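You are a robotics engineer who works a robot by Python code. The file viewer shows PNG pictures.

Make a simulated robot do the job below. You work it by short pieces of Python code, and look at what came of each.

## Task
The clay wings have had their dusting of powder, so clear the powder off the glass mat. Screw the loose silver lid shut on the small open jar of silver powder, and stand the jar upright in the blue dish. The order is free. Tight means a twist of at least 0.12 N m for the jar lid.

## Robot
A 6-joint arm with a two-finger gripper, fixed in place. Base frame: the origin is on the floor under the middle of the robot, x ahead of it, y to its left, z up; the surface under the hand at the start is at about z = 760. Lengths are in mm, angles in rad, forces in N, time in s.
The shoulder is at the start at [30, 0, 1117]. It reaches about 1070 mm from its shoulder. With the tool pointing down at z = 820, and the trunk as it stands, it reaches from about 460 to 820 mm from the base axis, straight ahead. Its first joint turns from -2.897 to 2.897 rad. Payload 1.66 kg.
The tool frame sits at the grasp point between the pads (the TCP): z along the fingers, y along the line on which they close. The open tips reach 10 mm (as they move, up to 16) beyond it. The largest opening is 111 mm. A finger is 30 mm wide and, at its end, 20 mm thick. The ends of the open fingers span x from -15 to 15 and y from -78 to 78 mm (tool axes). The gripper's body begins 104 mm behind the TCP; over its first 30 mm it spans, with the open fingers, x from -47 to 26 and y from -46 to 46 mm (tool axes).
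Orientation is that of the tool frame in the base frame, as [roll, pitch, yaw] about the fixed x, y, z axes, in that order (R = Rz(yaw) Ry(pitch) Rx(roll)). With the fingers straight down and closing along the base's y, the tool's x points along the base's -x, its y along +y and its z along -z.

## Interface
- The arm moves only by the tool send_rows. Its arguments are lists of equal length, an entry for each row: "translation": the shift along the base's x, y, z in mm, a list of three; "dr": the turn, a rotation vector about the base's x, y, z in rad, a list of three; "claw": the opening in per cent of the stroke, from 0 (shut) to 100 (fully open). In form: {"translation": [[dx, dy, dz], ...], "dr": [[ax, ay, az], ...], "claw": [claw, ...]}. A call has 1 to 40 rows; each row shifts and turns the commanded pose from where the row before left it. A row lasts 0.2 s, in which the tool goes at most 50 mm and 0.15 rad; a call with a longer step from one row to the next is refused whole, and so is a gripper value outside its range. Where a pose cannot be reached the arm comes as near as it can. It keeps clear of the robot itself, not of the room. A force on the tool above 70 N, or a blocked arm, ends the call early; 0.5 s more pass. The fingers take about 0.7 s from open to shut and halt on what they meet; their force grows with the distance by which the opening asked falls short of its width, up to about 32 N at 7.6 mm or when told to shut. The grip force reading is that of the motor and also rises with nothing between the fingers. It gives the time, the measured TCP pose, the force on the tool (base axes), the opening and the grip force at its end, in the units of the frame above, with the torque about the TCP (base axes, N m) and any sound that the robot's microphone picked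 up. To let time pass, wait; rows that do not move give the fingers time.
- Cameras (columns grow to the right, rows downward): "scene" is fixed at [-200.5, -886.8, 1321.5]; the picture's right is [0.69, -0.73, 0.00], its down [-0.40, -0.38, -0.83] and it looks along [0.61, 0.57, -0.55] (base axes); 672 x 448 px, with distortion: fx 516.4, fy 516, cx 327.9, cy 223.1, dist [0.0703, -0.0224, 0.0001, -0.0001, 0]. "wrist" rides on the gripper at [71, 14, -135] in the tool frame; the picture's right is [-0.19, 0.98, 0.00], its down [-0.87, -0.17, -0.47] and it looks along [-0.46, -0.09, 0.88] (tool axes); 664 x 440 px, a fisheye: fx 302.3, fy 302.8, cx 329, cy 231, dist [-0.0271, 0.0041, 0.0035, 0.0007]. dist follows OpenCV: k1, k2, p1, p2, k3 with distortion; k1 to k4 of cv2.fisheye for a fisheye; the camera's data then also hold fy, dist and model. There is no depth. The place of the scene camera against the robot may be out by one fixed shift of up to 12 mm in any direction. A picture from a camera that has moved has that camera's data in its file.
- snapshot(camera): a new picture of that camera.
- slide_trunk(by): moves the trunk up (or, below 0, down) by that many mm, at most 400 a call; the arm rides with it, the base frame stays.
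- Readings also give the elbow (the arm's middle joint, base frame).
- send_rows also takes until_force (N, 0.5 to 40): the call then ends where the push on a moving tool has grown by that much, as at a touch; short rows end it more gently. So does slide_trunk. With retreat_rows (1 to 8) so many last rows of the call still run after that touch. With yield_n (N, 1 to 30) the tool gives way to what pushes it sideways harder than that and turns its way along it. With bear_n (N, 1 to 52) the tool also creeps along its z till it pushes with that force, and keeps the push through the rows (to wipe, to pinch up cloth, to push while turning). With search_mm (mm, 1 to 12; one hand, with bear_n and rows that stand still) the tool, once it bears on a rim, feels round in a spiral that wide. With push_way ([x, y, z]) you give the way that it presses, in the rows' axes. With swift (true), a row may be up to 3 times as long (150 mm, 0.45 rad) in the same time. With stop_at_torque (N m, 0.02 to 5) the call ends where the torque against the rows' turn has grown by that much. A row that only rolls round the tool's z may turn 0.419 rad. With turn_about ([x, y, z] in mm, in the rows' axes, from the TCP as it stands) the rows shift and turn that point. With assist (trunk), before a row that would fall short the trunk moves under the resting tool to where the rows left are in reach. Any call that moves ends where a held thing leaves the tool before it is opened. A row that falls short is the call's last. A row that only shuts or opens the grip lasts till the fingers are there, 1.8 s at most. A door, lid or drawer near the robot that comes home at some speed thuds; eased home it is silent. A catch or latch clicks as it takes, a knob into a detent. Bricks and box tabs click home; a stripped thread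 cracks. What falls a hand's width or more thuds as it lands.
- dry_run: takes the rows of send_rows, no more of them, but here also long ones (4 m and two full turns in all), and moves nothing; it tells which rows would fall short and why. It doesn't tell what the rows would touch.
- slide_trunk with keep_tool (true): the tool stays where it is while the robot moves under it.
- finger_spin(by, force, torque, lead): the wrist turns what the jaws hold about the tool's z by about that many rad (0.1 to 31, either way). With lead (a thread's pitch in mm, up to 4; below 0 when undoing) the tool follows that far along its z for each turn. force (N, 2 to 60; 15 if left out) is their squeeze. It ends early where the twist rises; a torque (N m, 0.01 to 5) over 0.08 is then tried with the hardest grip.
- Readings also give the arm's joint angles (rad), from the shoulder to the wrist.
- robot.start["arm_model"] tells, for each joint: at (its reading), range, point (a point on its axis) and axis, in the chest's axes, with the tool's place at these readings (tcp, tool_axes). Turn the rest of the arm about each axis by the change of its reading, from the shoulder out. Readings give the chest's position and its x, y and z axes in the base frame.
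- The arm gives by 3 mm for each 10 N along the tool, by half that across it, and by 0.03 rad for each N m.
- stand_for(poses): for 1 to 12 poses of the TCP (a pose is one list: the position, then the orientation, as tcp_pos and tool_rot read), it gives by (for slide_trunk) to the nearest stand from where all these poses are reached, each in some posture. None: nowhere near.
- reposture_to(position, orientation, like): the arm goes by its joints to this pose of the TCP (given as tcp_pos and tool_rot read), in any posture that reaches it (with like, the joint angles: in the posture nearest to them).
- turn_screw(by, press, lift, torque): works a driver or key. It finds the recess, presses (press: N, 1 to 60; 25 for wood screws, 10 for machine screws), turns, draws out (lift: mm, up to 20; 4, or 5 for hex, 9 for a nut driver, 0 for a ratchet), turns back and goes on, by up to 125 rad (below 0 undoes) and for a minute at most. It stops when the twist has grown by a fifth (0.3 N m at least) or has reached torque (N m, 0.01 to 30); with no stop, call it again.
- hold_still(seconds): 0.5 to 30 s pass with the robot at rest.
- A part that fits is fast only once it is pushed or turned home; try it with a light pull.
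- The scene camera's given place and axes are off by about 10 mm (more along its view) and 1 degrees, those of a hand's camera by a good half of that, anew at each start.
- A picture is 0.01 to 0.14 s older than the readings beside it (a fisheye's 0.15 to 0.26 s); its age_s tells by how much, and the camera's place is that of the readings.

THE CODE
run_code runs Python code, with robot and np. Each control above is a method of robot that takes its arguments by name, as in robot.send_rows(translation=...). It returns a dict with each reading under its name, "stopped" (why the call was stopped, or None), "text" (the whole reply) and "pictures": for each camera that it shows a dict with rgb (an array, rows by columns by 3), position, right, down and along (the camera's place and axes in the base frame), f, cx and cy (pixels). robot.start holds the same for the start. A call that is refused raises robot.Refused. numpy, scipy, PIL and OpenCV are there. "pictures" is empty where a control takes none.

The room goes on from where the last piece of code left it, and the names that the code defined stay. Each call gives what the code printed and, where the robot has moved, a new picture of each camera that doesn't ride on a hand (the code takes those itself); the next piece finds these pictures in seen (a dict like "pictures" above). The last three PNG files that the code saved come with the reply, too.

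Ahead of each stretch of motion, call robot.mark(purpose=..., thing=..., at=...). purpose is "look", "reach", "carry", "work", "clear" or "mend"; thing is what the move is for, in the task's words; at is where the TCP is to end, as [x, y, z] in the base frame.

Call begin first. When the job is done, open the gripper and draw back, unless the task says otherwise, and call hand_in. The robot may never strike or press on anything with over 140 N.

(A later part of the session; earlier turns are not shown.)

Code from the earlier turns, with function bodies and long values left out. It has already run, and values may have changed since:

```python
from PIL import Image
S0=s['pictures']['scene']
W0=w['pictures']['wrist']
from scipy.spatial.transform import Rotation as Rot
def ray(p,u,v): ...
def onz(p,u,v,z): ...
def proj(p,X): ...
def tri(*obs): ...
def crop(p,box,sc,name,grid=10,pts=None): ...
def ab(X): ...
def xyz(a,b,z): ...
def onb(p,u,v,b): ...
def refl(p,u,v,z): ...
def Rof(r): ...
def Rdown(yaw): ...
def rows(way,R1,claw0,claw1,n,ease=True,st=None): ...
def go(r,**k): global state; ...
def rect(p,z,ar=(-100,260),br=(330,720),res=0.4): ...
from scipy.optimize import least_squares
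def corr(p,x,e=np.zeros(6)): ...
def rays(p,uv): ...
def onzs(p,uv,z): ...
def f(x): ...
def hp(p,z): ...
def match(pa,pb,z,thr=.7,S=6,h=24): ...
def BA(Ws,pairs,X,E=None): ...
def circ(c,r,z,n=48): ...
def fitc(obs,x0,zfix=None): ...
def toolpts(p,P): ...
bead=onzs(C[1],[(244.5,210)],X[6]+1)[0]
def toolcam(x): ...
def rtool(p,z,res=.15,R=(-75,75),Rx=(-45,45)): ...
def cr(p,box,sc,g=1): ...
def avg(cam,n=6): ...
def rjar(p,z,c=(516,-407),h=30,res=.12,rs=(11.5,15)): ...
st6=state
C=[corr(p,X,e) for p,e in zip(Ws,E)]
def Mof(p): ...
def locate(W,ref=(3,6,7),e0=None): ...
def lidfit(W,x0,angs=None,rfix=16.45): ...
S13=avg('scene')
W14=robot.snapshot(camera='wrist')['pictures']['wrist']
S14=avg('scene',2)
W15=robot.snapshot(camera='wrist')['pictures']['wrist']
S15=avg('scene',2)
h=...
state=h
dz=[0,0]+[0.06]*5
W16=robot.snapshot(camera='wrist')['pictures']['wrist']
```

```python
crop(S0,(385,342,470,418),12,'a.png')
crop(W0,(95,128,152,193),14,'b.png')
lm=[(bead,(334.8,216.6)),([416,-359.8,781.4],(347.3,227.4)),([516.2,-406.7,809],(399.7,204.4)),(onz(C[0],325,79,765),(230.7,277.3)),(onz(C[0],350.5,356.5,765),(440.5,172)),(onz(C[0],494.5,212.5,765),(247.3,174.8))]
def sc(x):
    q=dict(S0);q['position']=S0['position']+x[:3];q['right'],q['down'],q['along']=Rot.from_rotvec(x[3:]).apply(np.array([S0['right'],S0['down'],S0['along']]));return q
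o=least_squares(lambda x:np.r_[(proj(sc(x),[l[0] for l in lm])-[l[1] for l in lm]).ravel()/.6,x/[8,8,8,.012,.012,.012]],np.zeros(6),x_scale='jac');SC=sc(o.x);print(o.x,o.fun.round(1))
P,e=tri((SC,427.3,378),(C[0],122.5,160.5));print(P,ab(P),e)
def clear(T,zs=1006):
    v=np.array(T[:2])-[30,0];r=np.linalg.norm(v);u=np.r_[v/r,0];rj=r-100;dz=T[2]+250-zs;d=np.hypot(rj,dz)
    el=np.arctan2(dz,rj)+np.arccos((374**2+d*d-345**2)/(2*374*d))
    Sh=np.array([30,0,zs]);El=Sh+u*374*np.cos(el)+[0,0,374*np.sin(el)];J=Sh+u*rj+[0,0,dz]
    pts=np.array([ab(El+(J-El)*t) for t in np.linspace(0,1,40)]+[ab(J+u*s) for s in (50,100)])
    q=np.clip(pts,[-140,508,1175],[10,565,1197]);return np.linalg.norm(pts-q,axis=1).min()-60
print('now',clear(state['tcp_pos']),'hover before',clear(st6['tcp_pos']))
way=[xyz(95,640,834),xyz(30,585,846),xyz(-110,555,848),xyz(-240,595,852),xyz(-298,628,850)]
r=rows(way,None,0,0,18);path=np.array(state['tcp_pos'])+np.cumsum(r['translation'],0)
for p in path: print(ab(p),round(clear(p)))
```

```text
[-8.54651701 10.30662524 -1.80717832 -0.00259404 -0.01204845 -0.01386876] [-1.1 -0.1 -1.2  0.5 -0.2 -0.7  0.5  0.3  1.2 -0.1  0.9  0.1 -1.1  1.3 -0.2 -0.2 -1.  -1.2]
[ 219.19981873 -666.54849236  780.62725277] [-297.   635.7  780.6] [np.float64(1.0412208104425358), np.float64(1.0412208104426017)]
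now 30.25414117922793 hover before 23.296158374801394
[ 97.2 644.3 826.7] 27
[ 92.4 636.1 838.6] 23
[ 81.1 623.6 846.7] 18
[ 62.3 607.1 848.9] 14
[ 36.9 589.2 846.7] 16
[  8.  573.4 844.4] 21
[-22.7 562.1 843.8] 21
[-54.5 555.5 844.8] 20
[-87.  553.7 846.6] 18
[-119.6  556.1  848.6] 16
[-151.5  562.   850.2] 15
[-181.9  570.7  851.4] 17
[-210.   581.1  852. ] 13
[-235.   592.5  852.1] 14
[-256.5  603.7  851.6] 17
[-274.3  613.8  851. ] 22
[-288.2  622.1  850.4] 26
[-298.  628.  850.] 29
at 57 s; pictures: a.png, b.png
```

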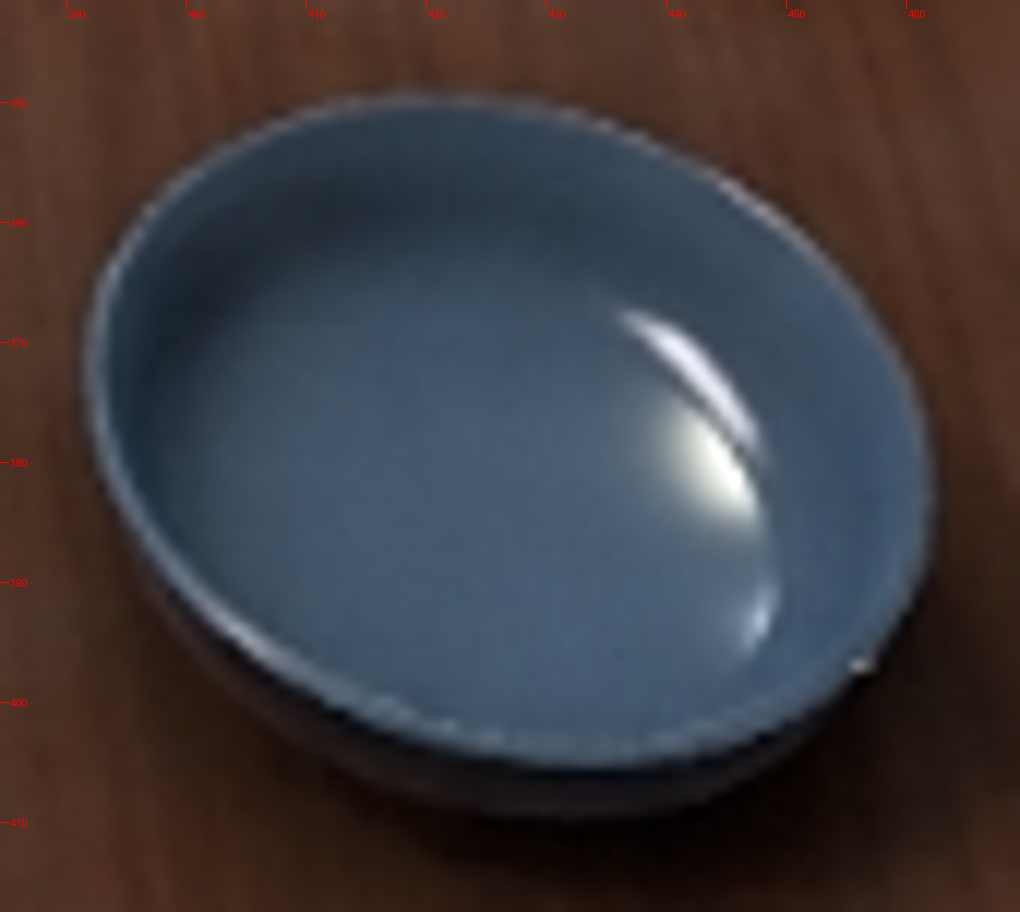

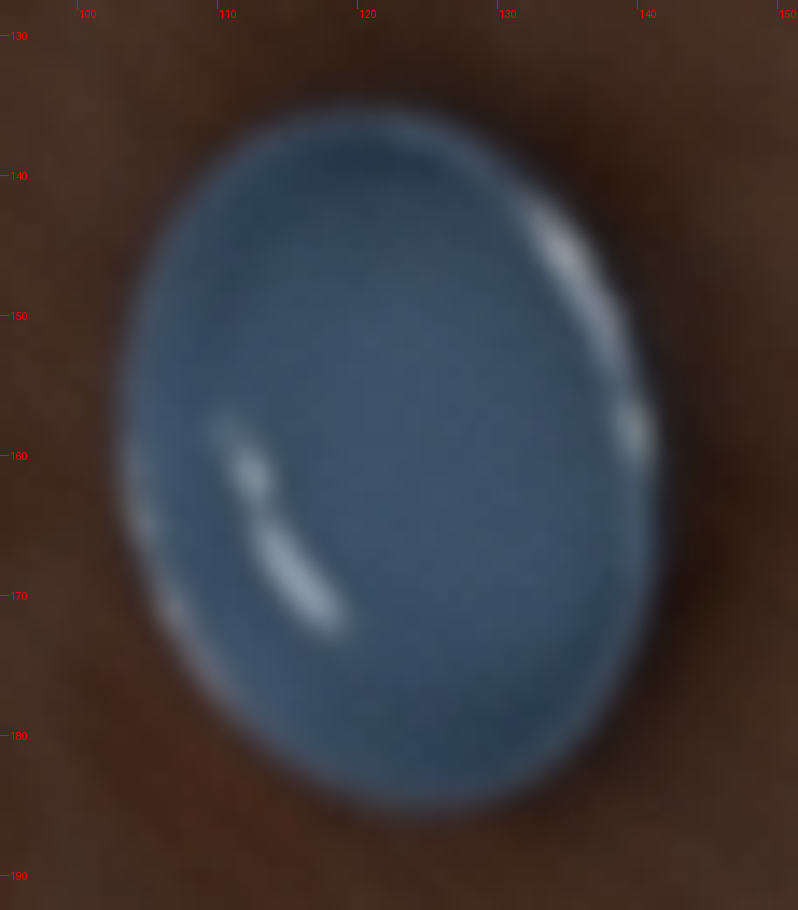

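```python
dS=[(391.3,371),(396,359),(407,351.5),(421,349),(436,351.7),(451,360.5),(460,372.5),(462.3,383),(457,396.5),(446,403.7),(434,405.5),(418,402.7),(404,395),(395,384)]
dW=[(120,134.8),(110,139),(104.5,148),(102.7,158),(106,171),(114,181.5),(124,185.8),(135,181.5),(140.5,171),(141.3,160),(137.5,147),(130,138.3)]
dish=fitc([(SC,dS),(C[0],dW)],[219,-666,43,782]);print(ab([dish[0],dish[1],dish[3]]))
robot.mark(purpose='carry',thing='closed jar of silver powder to the blue dish',at=[dish[0],dish[1],814])
go(dict(translation=[[0,0,5],[0,0,8],[-0.5,0.3,7]],dr=[[0,0,0]]*3,claw=[0]*3))
W17=robot.snapshot(camera='wrist')['pictures']['wrist'];st17=state
Image.fromarray(np.vstack([rtool(W14,4,Rx=(-30,45)),rtool(W17,4,Rx=(-30,45))])).save('a.png')
S17=avg('scene',2)
Image.fromarray(np.hstack([cr(p,(370,175,430,235),8,.8) for p in (S13,S15,S17)])).save('c.png')
D=np.array([dish[0],dish[1],842])
way=[xyz(82,615,838),xyz(25,555,841),xyz(-90,526,840),xyz(-225,560,847),xyz(-283,612,850),D]
r=rows(way,None,0,0,18);path=np.array(state['tcp_pos'])+np.cumsum(r['translation'],0)
for p in path: print(ab(p),round(clear(p)))
print(robot.dry_run(**r)['text'])
```

```text
[ 218.62 -665.24   45.76  785.21] [-1.1 -0.8 -0.5  0.1  0.4  0.2  0.1  0.2  0.3  0.3 -0.3 -0.9 -1.3 -1.9  1.4  0.7  0.2  0.9 -0.2 -0.6 -0.3 -0.4 -0.3  0.6  1.6  1.6  0. ]
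[-296.5  634.3  785.2]
time_s: 57.9
tcp_pos: [517.5, -406.3, 827.1]
tool_rot: [-3.136, -0.006, 2.379]
wrist_force: [-1.0, 0.5, -0.4]
torque: [-0.01, 0.02, 0.0]
opening: 22.0
gripper_force: 34.2
joint angles: [0.693, 0.75, 0.0, 2.197, -0.005, 1.578, 0.068]
elbow: [226.9, -166.1, 1281.8]
joints allow a turn about the tool's z of: [2.793, -2.967]
trunk travel left (down, up): [-4.0, 586.0]
chest position: [-1.0, -0.5, 1006.3]
chest axes: [[1.0, 0.0, -0.0001], [0.0, 1.0, 0.0001], [0.0001, -0.0001, 1.0]]
[ 94.  639.6 830.8] 25
[ 87.  624.3 835.6] 25
[ 76.2 605.6 839.8] 26
[ 60.3 585.  841.7] 28
[ 38.6 564.6 841.5] 28
[ 11.6 547.4 840.6] 24
[-20.  535.1 840. ] 25
[-54.9 528.1 839.9] 25
[-91.3 526.  840. ] 25
[-127.6  528.1  840.4] 25
[-162.4  534.4  841.5] 26
[-194.6  544.9  843.6] 29
[-223.5  559.1  846.8] 32
[-248.2  575.8  850.6] 28
[-267.7  593.4  852.3] 27
[-281.6  610.   850.5] 28
[-290.7  624.2  846. ] 28
[-296.5  634.3  842. ] 28
every row is in reach
at 58 s; pictures: scene, a.png, c.png
```

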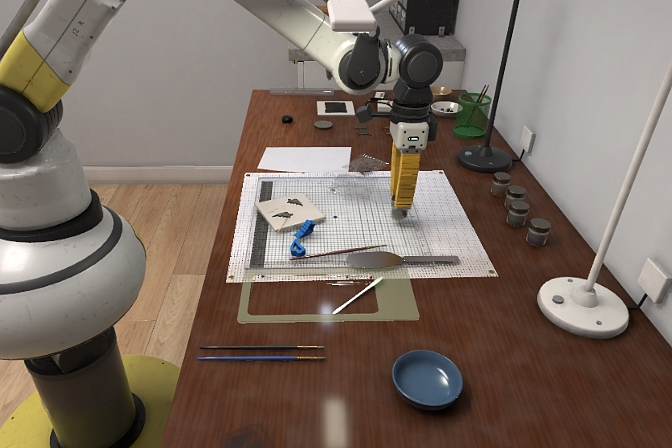

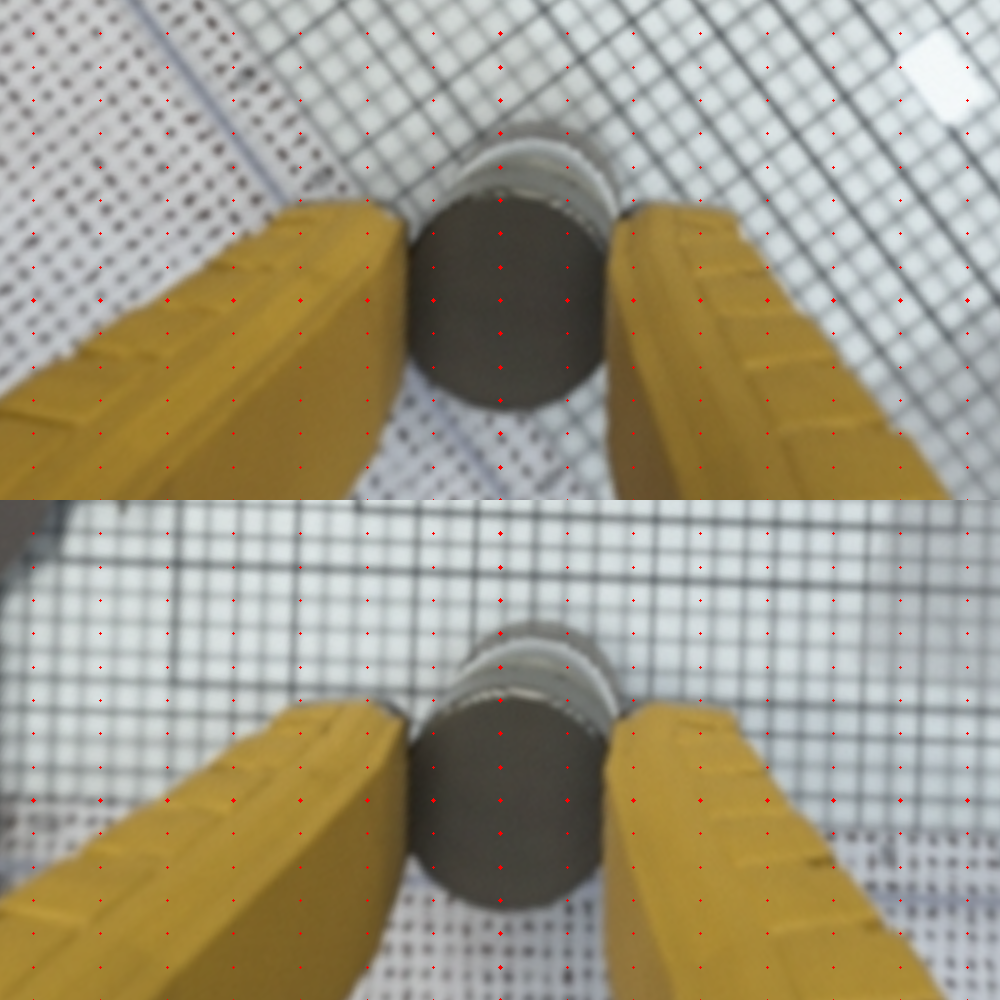

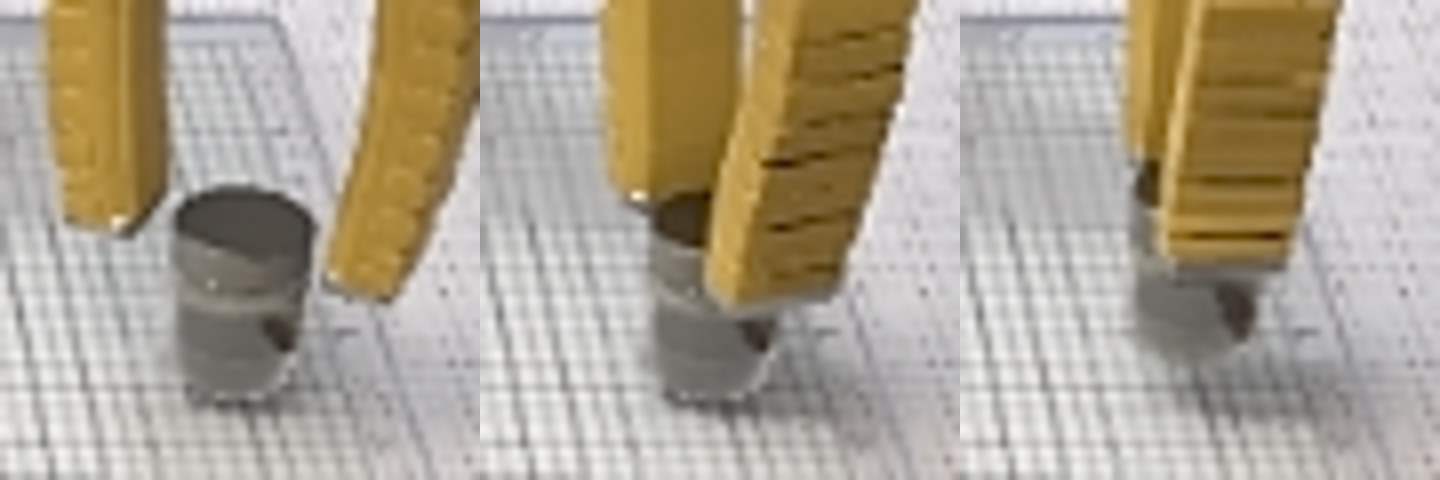

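```python
r=rows(way,None,0,0,20)
go(r)
W18=robot.snapshot(camera='wrist')['pictures']['wrist'];st18=state
Image.fromarray(W18['rgb']).resize((1328,880),Image.LANCZOS).save('w.png')
zr=state['tcp_pos'][2]-784
Image.fromarray(rtool(W18,zr,Rx=(-60,60))).save('a.png')
```

```text
time_s: 62.2
tcp_pos: [219.0, -662.0, 843.7]
tool_rot: [-3.137, -0.011, 2.371]
wrist_force: [0.4, -0.1, 0.0]
torque: [-0.03, -0.01, -0.02]
opening: 21.6
gripper_force: 34.3
joint angles: [1.292, 0.859, 0.0, 2.046, -0.009, 1.58, -0.52]
elbow: [108.0, -271.3, 1253.2]
joints allow a turn about the tool's z of: [3.491, -2.443]
trunk travel left (down, up): [-4.0, 586.0]
chest position: [-1.0, -0.5, 1006.3]
chest axes: [[1.0, 0.0, 0.0], [0.0, 1.0, 0.0], [0.0, 0.0, 1.0]]
at 62 s; pictures: scene, w.png, a.png
```

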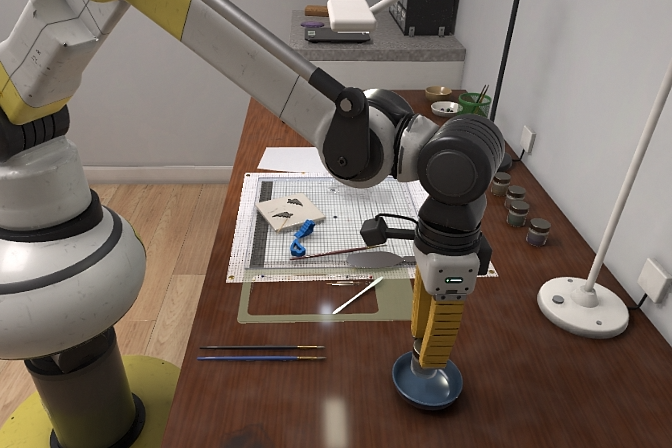

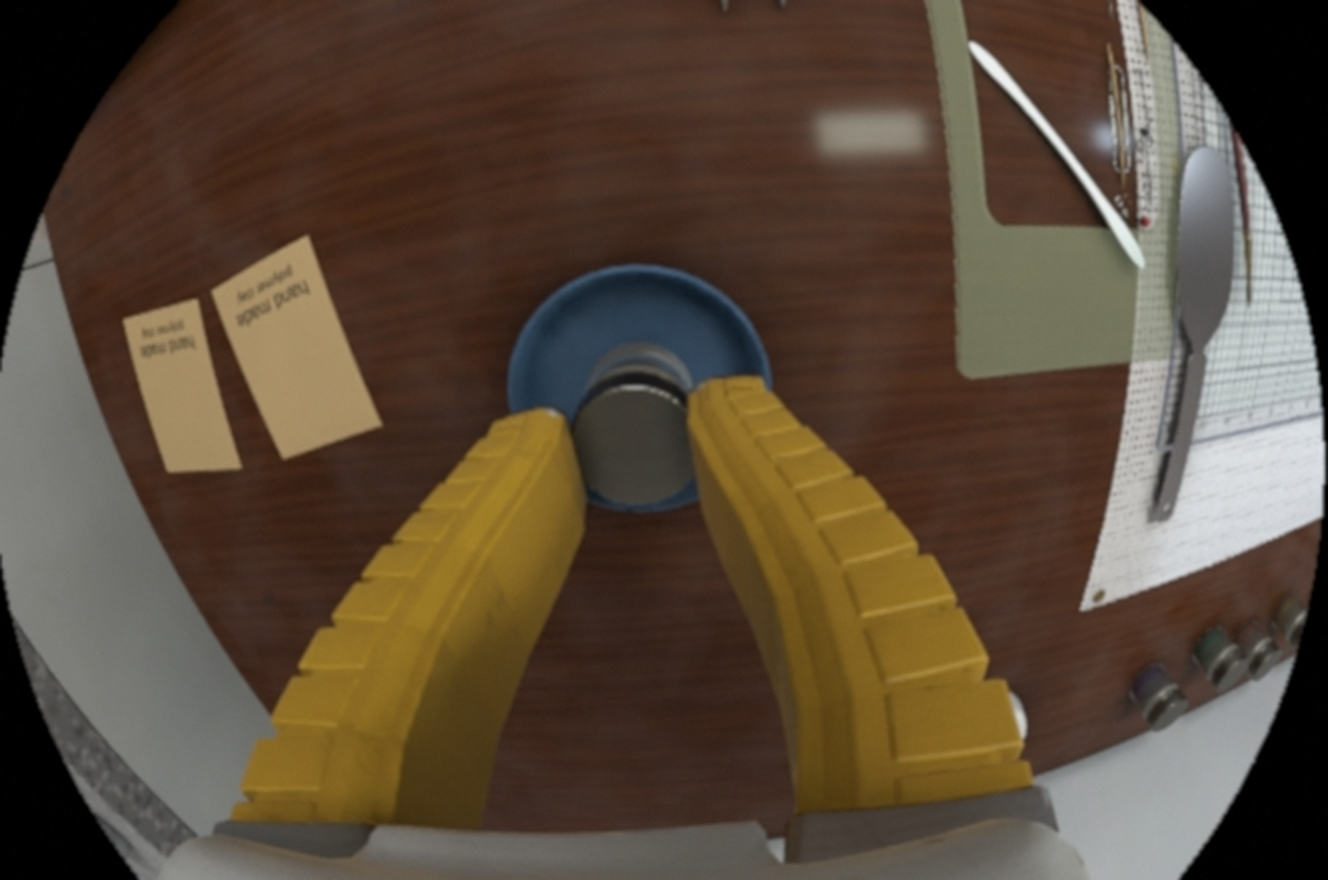

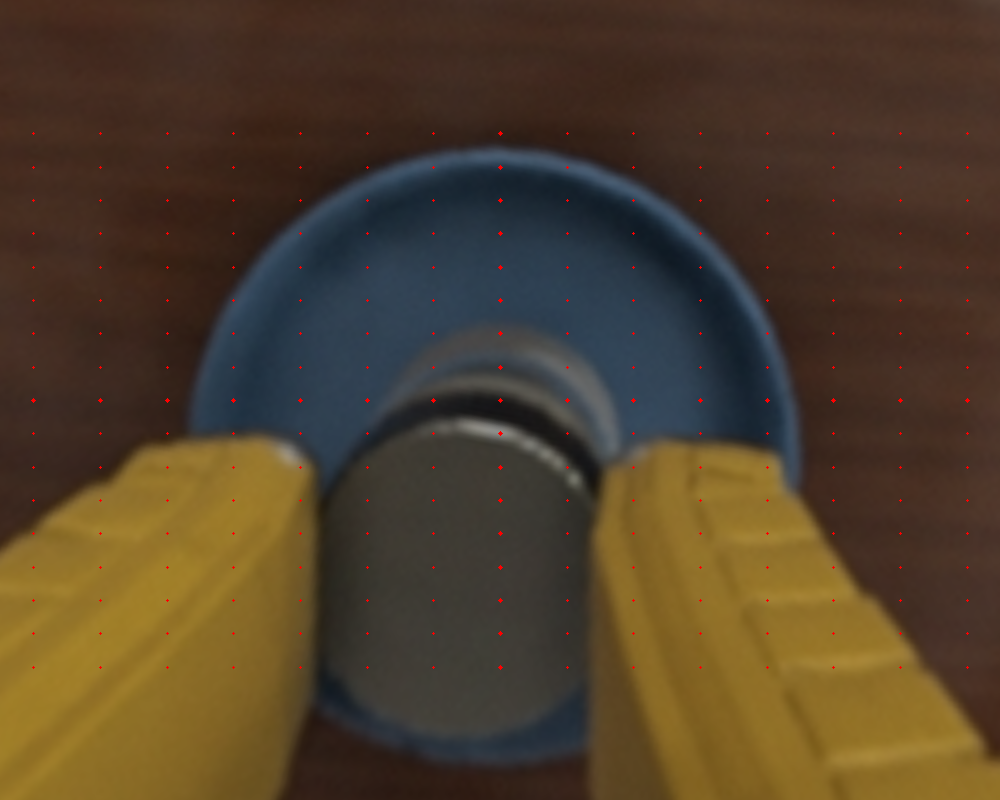

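```python
tr=[[1.6,-2.7,-7],[1.5,-2.5,-8],[0.8,-1.4,-6],[0,0,-4]]+[[0,0,-2.2]]*7
dr=[[0,0,0]]*len(tr)
go(dict(translation=tr,dr=dr,claw=[0]*len(tr)),until_force=3.5)
W19=robot.snapshot(camera='wrist')['pictures']['wrist'];st19=state
Image.fromarray(rtool(W19,state['tcp_pos'][2]-784,Rx=(-60,60))).save('a.png')
S19=avg('scene',2);Image.fromarray(cr(S19,(375,310,485,420),8,.8)).save('c.png')
```

```text
time_s: 64.5
tcp_pos: [222.3, -670.3, 814.6]
tool_rot: [-3.137, -0.009, 2.371]
wrist_force: [0.0, -0.4, 0.6]
torque: [-0.02, 0.01, -0.01]
opening: 21.6
gripper_force: 33.7
joint angles: [1.288, 0.918, 0.0, 2.082, -0.007, 1.578, -0.518]
elbow: [115.0, -285.3, 1234.4]
joints allow a turn about the tool's z of: [3.491, -2.443]
trunk travel left (down, up): [-4.0, 586.0]
chest position: [-1.0, -0.5, 1006.3]
chest axes: [[1.0, 0.0, 0.0], [0.0, 1.0, 0.0], [0.0, 0.0, 1.0]]
stopped in row 7: the force on the tool changed by as much as was asked; the commanded pose now lies on the row's line, as far along as the tool got
at 64 s; pictures: scene, a.png, c.png
```

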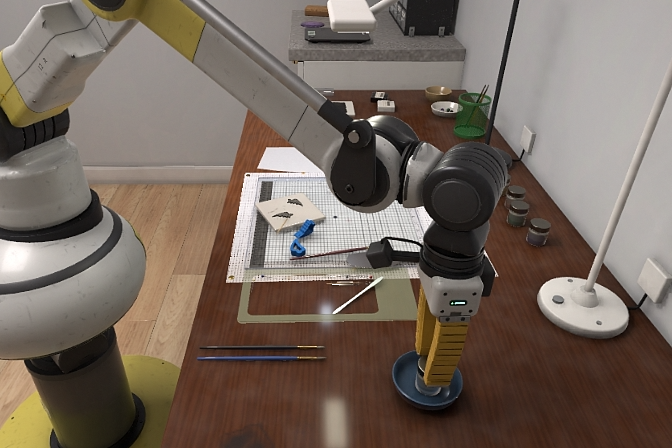

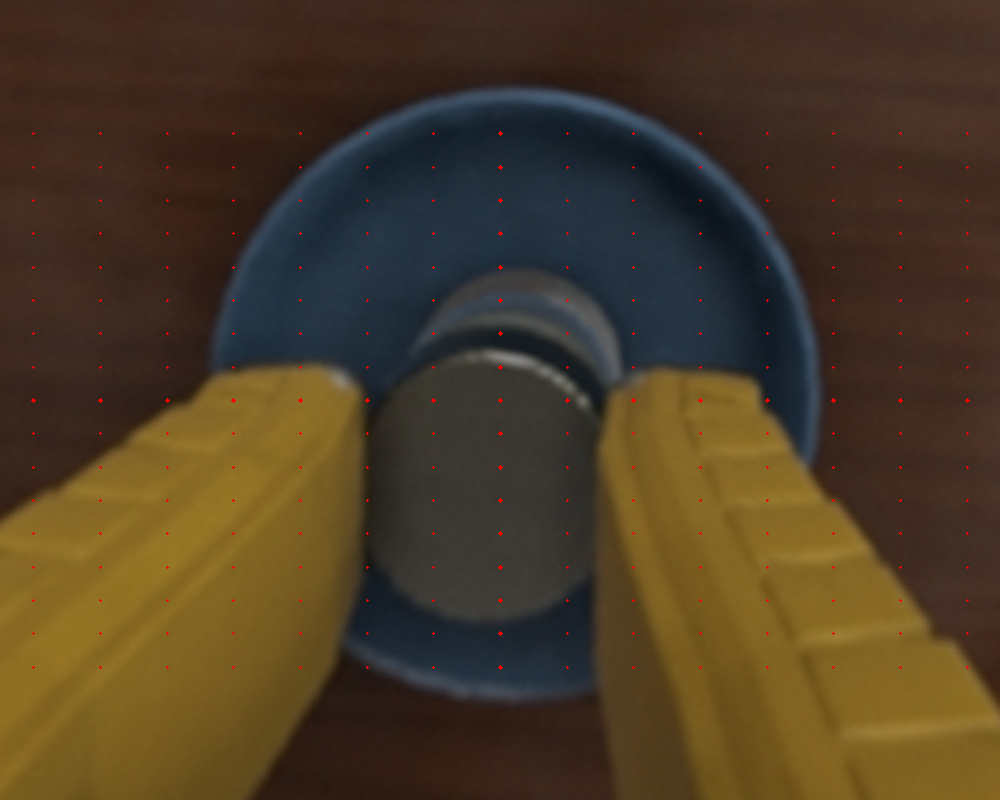

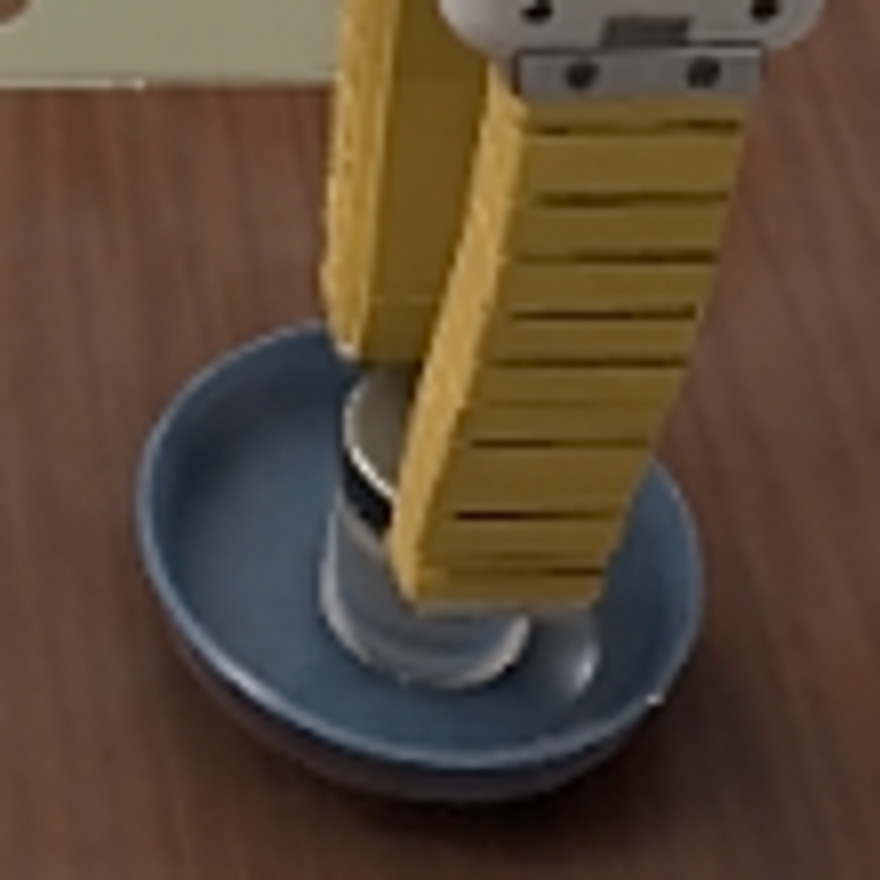

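```python
T=np.array(state['tcp_pos']);end=xyz(-285,555,910)
robot.mark(purpose='clear',thing='jar in the blue dish',at=end.tolist())
r=rows([T+[-4,2,30],end],None,50,100,7)
print([round(clear(p)) for p in T+np.cumsum(r['translation'],0)])
r=dict(translation=[[0,0,0]]+r['translation'],dr=[[0,0,0]]+r['dr'],claw=[50]+r['claw'])
go(r)
W20=robot.snapshot(camera='wrist')['pictures']['wrist']
Image.fromarray(W20['rgb']).resize((1328,880),Image.LANCZOS).save('w.png')
S20=avg('scene',3);Image.fromarray(cr(S20,(375,320,485,420),8,.8)).save('c.png')
Image.fromarray(np.hstack([cr(p,(190,0,672,448),2) for p in (S0,S20)])).save('a.png')
```

```text
[32, 28, 27, 30, 35, 40, 43]
time_s: 66.9
tcp_pos: [172.9, -597.4, 910.8]
tool_rot: [-3.141, -0.002, 2.371]
wrist_force: [0.3, 0.1, 0.5]
torque: [-0.03, 0.0, 0.01]
opening: 110.8
gripper_force: 0.0
joint angles: [1.335, 0.59, 0.0, 2.042, -0.002, 1.573, -0.565]
elbow: [81.3, -200.9, 1316.3]
joints allow a turn about the tool's z of: [3.491, -2.443]
trunk travel left (down, up): [-4.0, 586.0]
chest position: [-1.0, -0.5, 1006.4]
chest axes: [[1.0, 0.0, 0.0], [0.0, 1.0, 0.0], [0.0, 0.0, 1.0]]
at 67 s; pictures: scene, w.png, c.png, a.png
```

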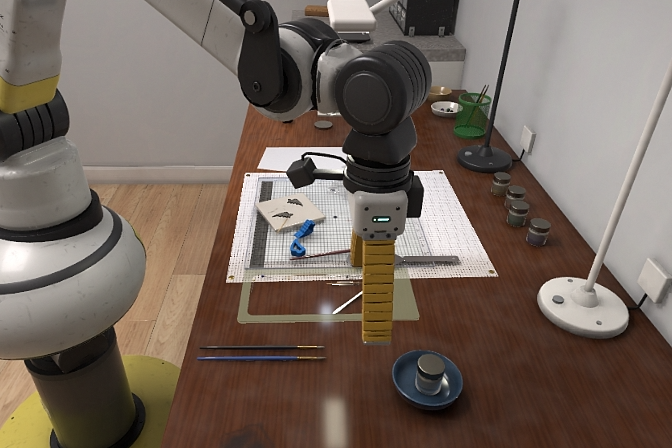

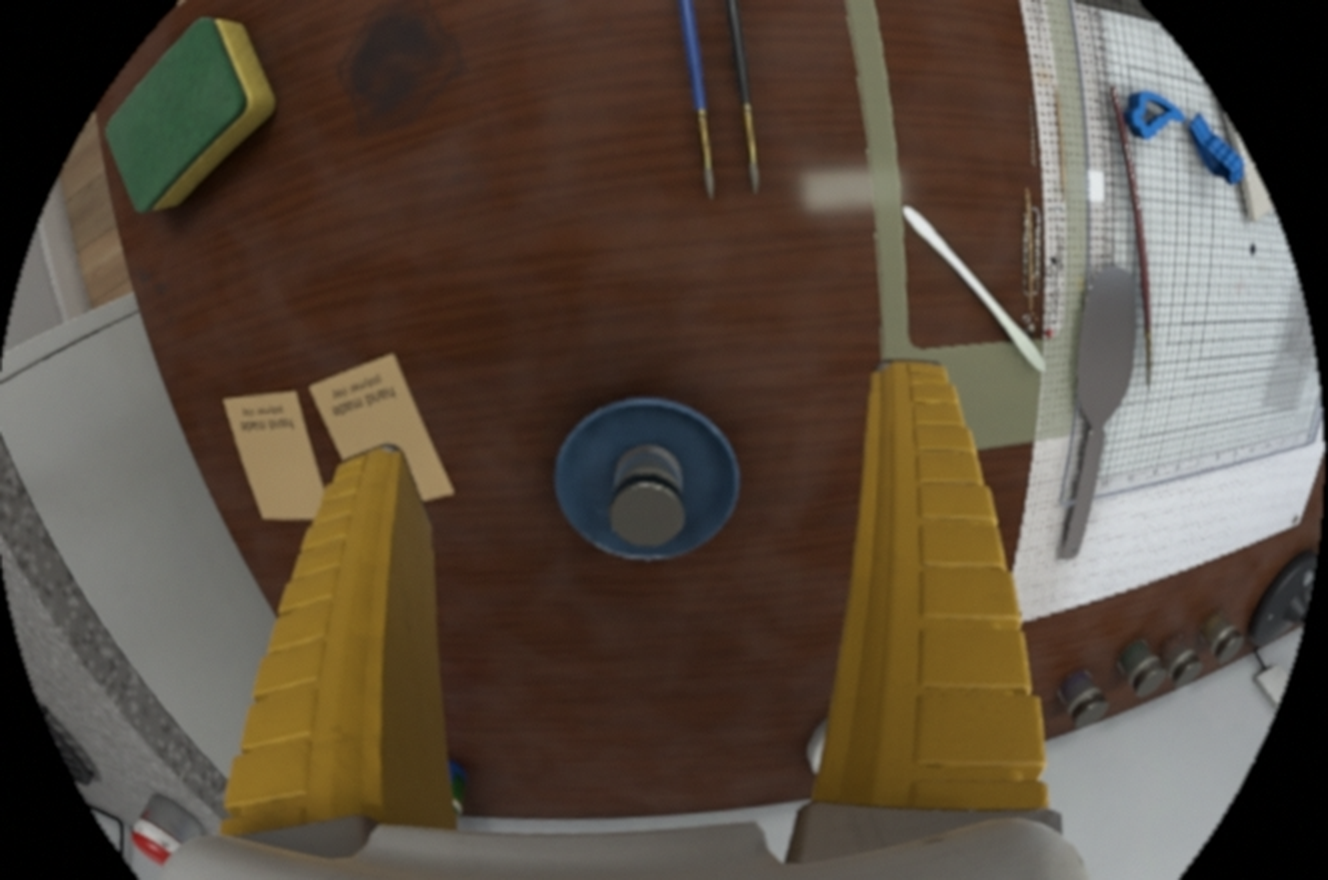

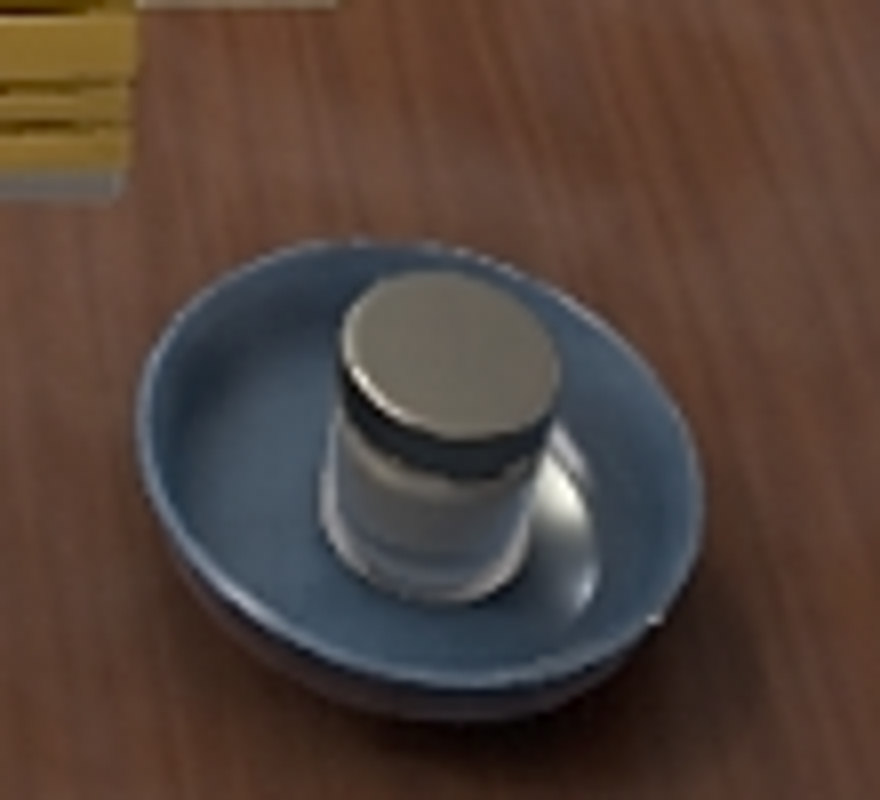

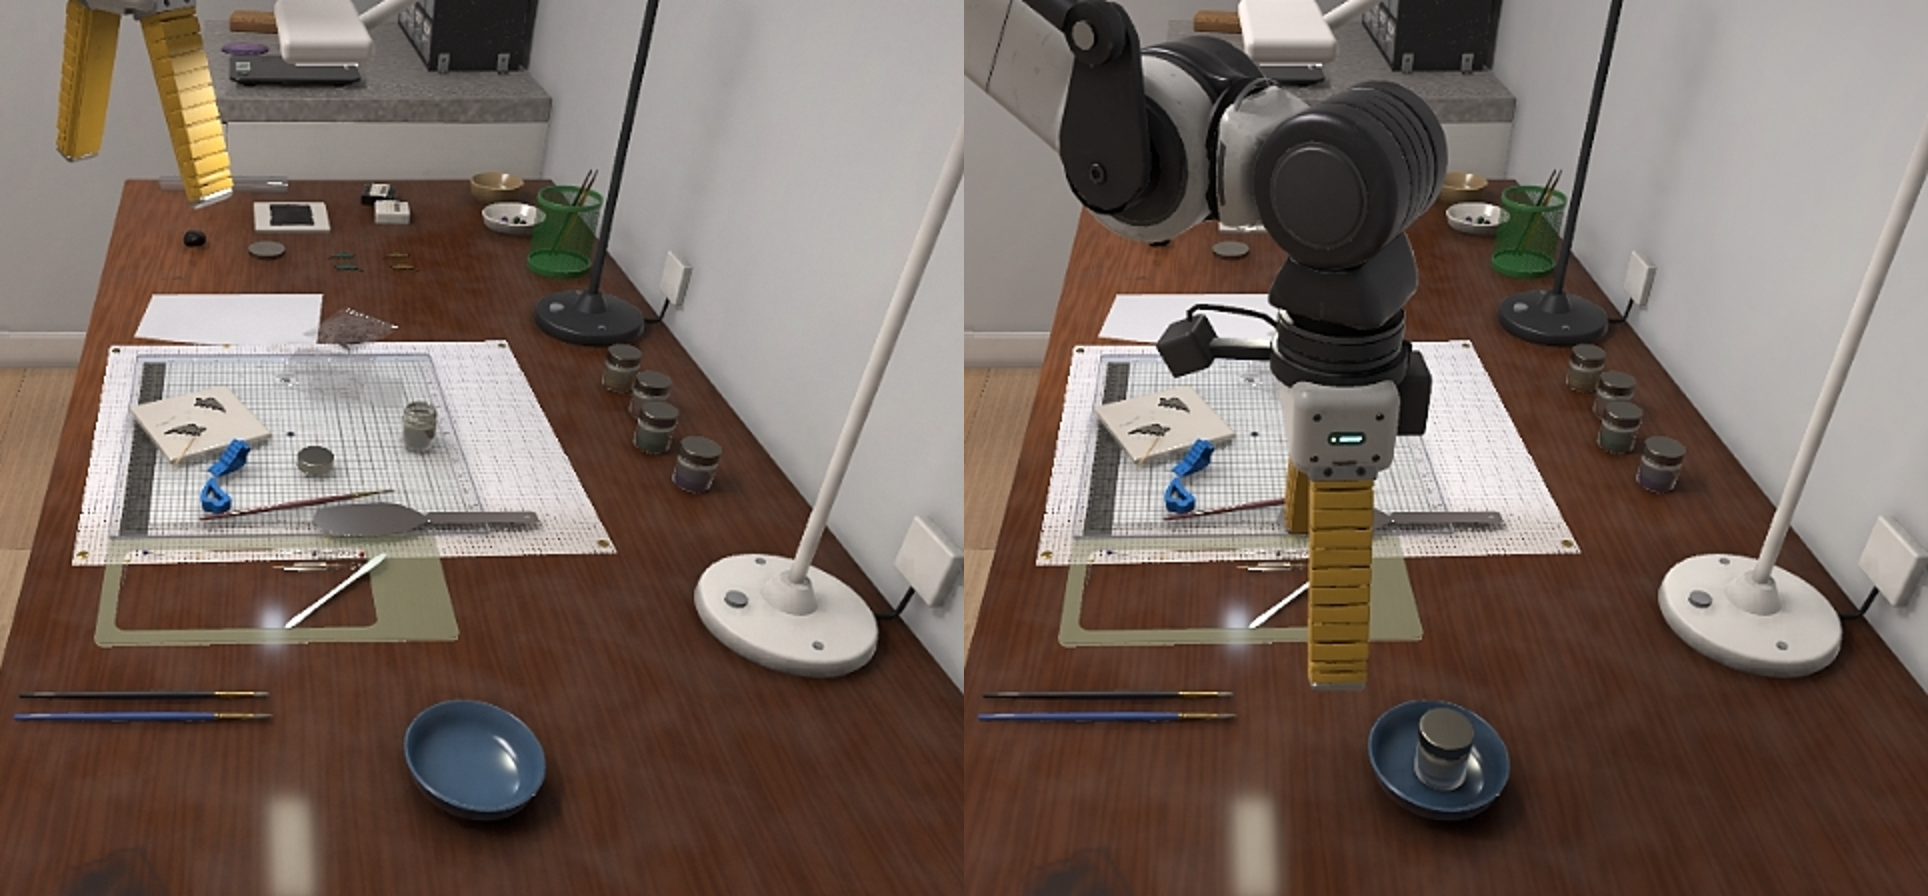

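Request:
hand_in()

```text
Handed in.
```

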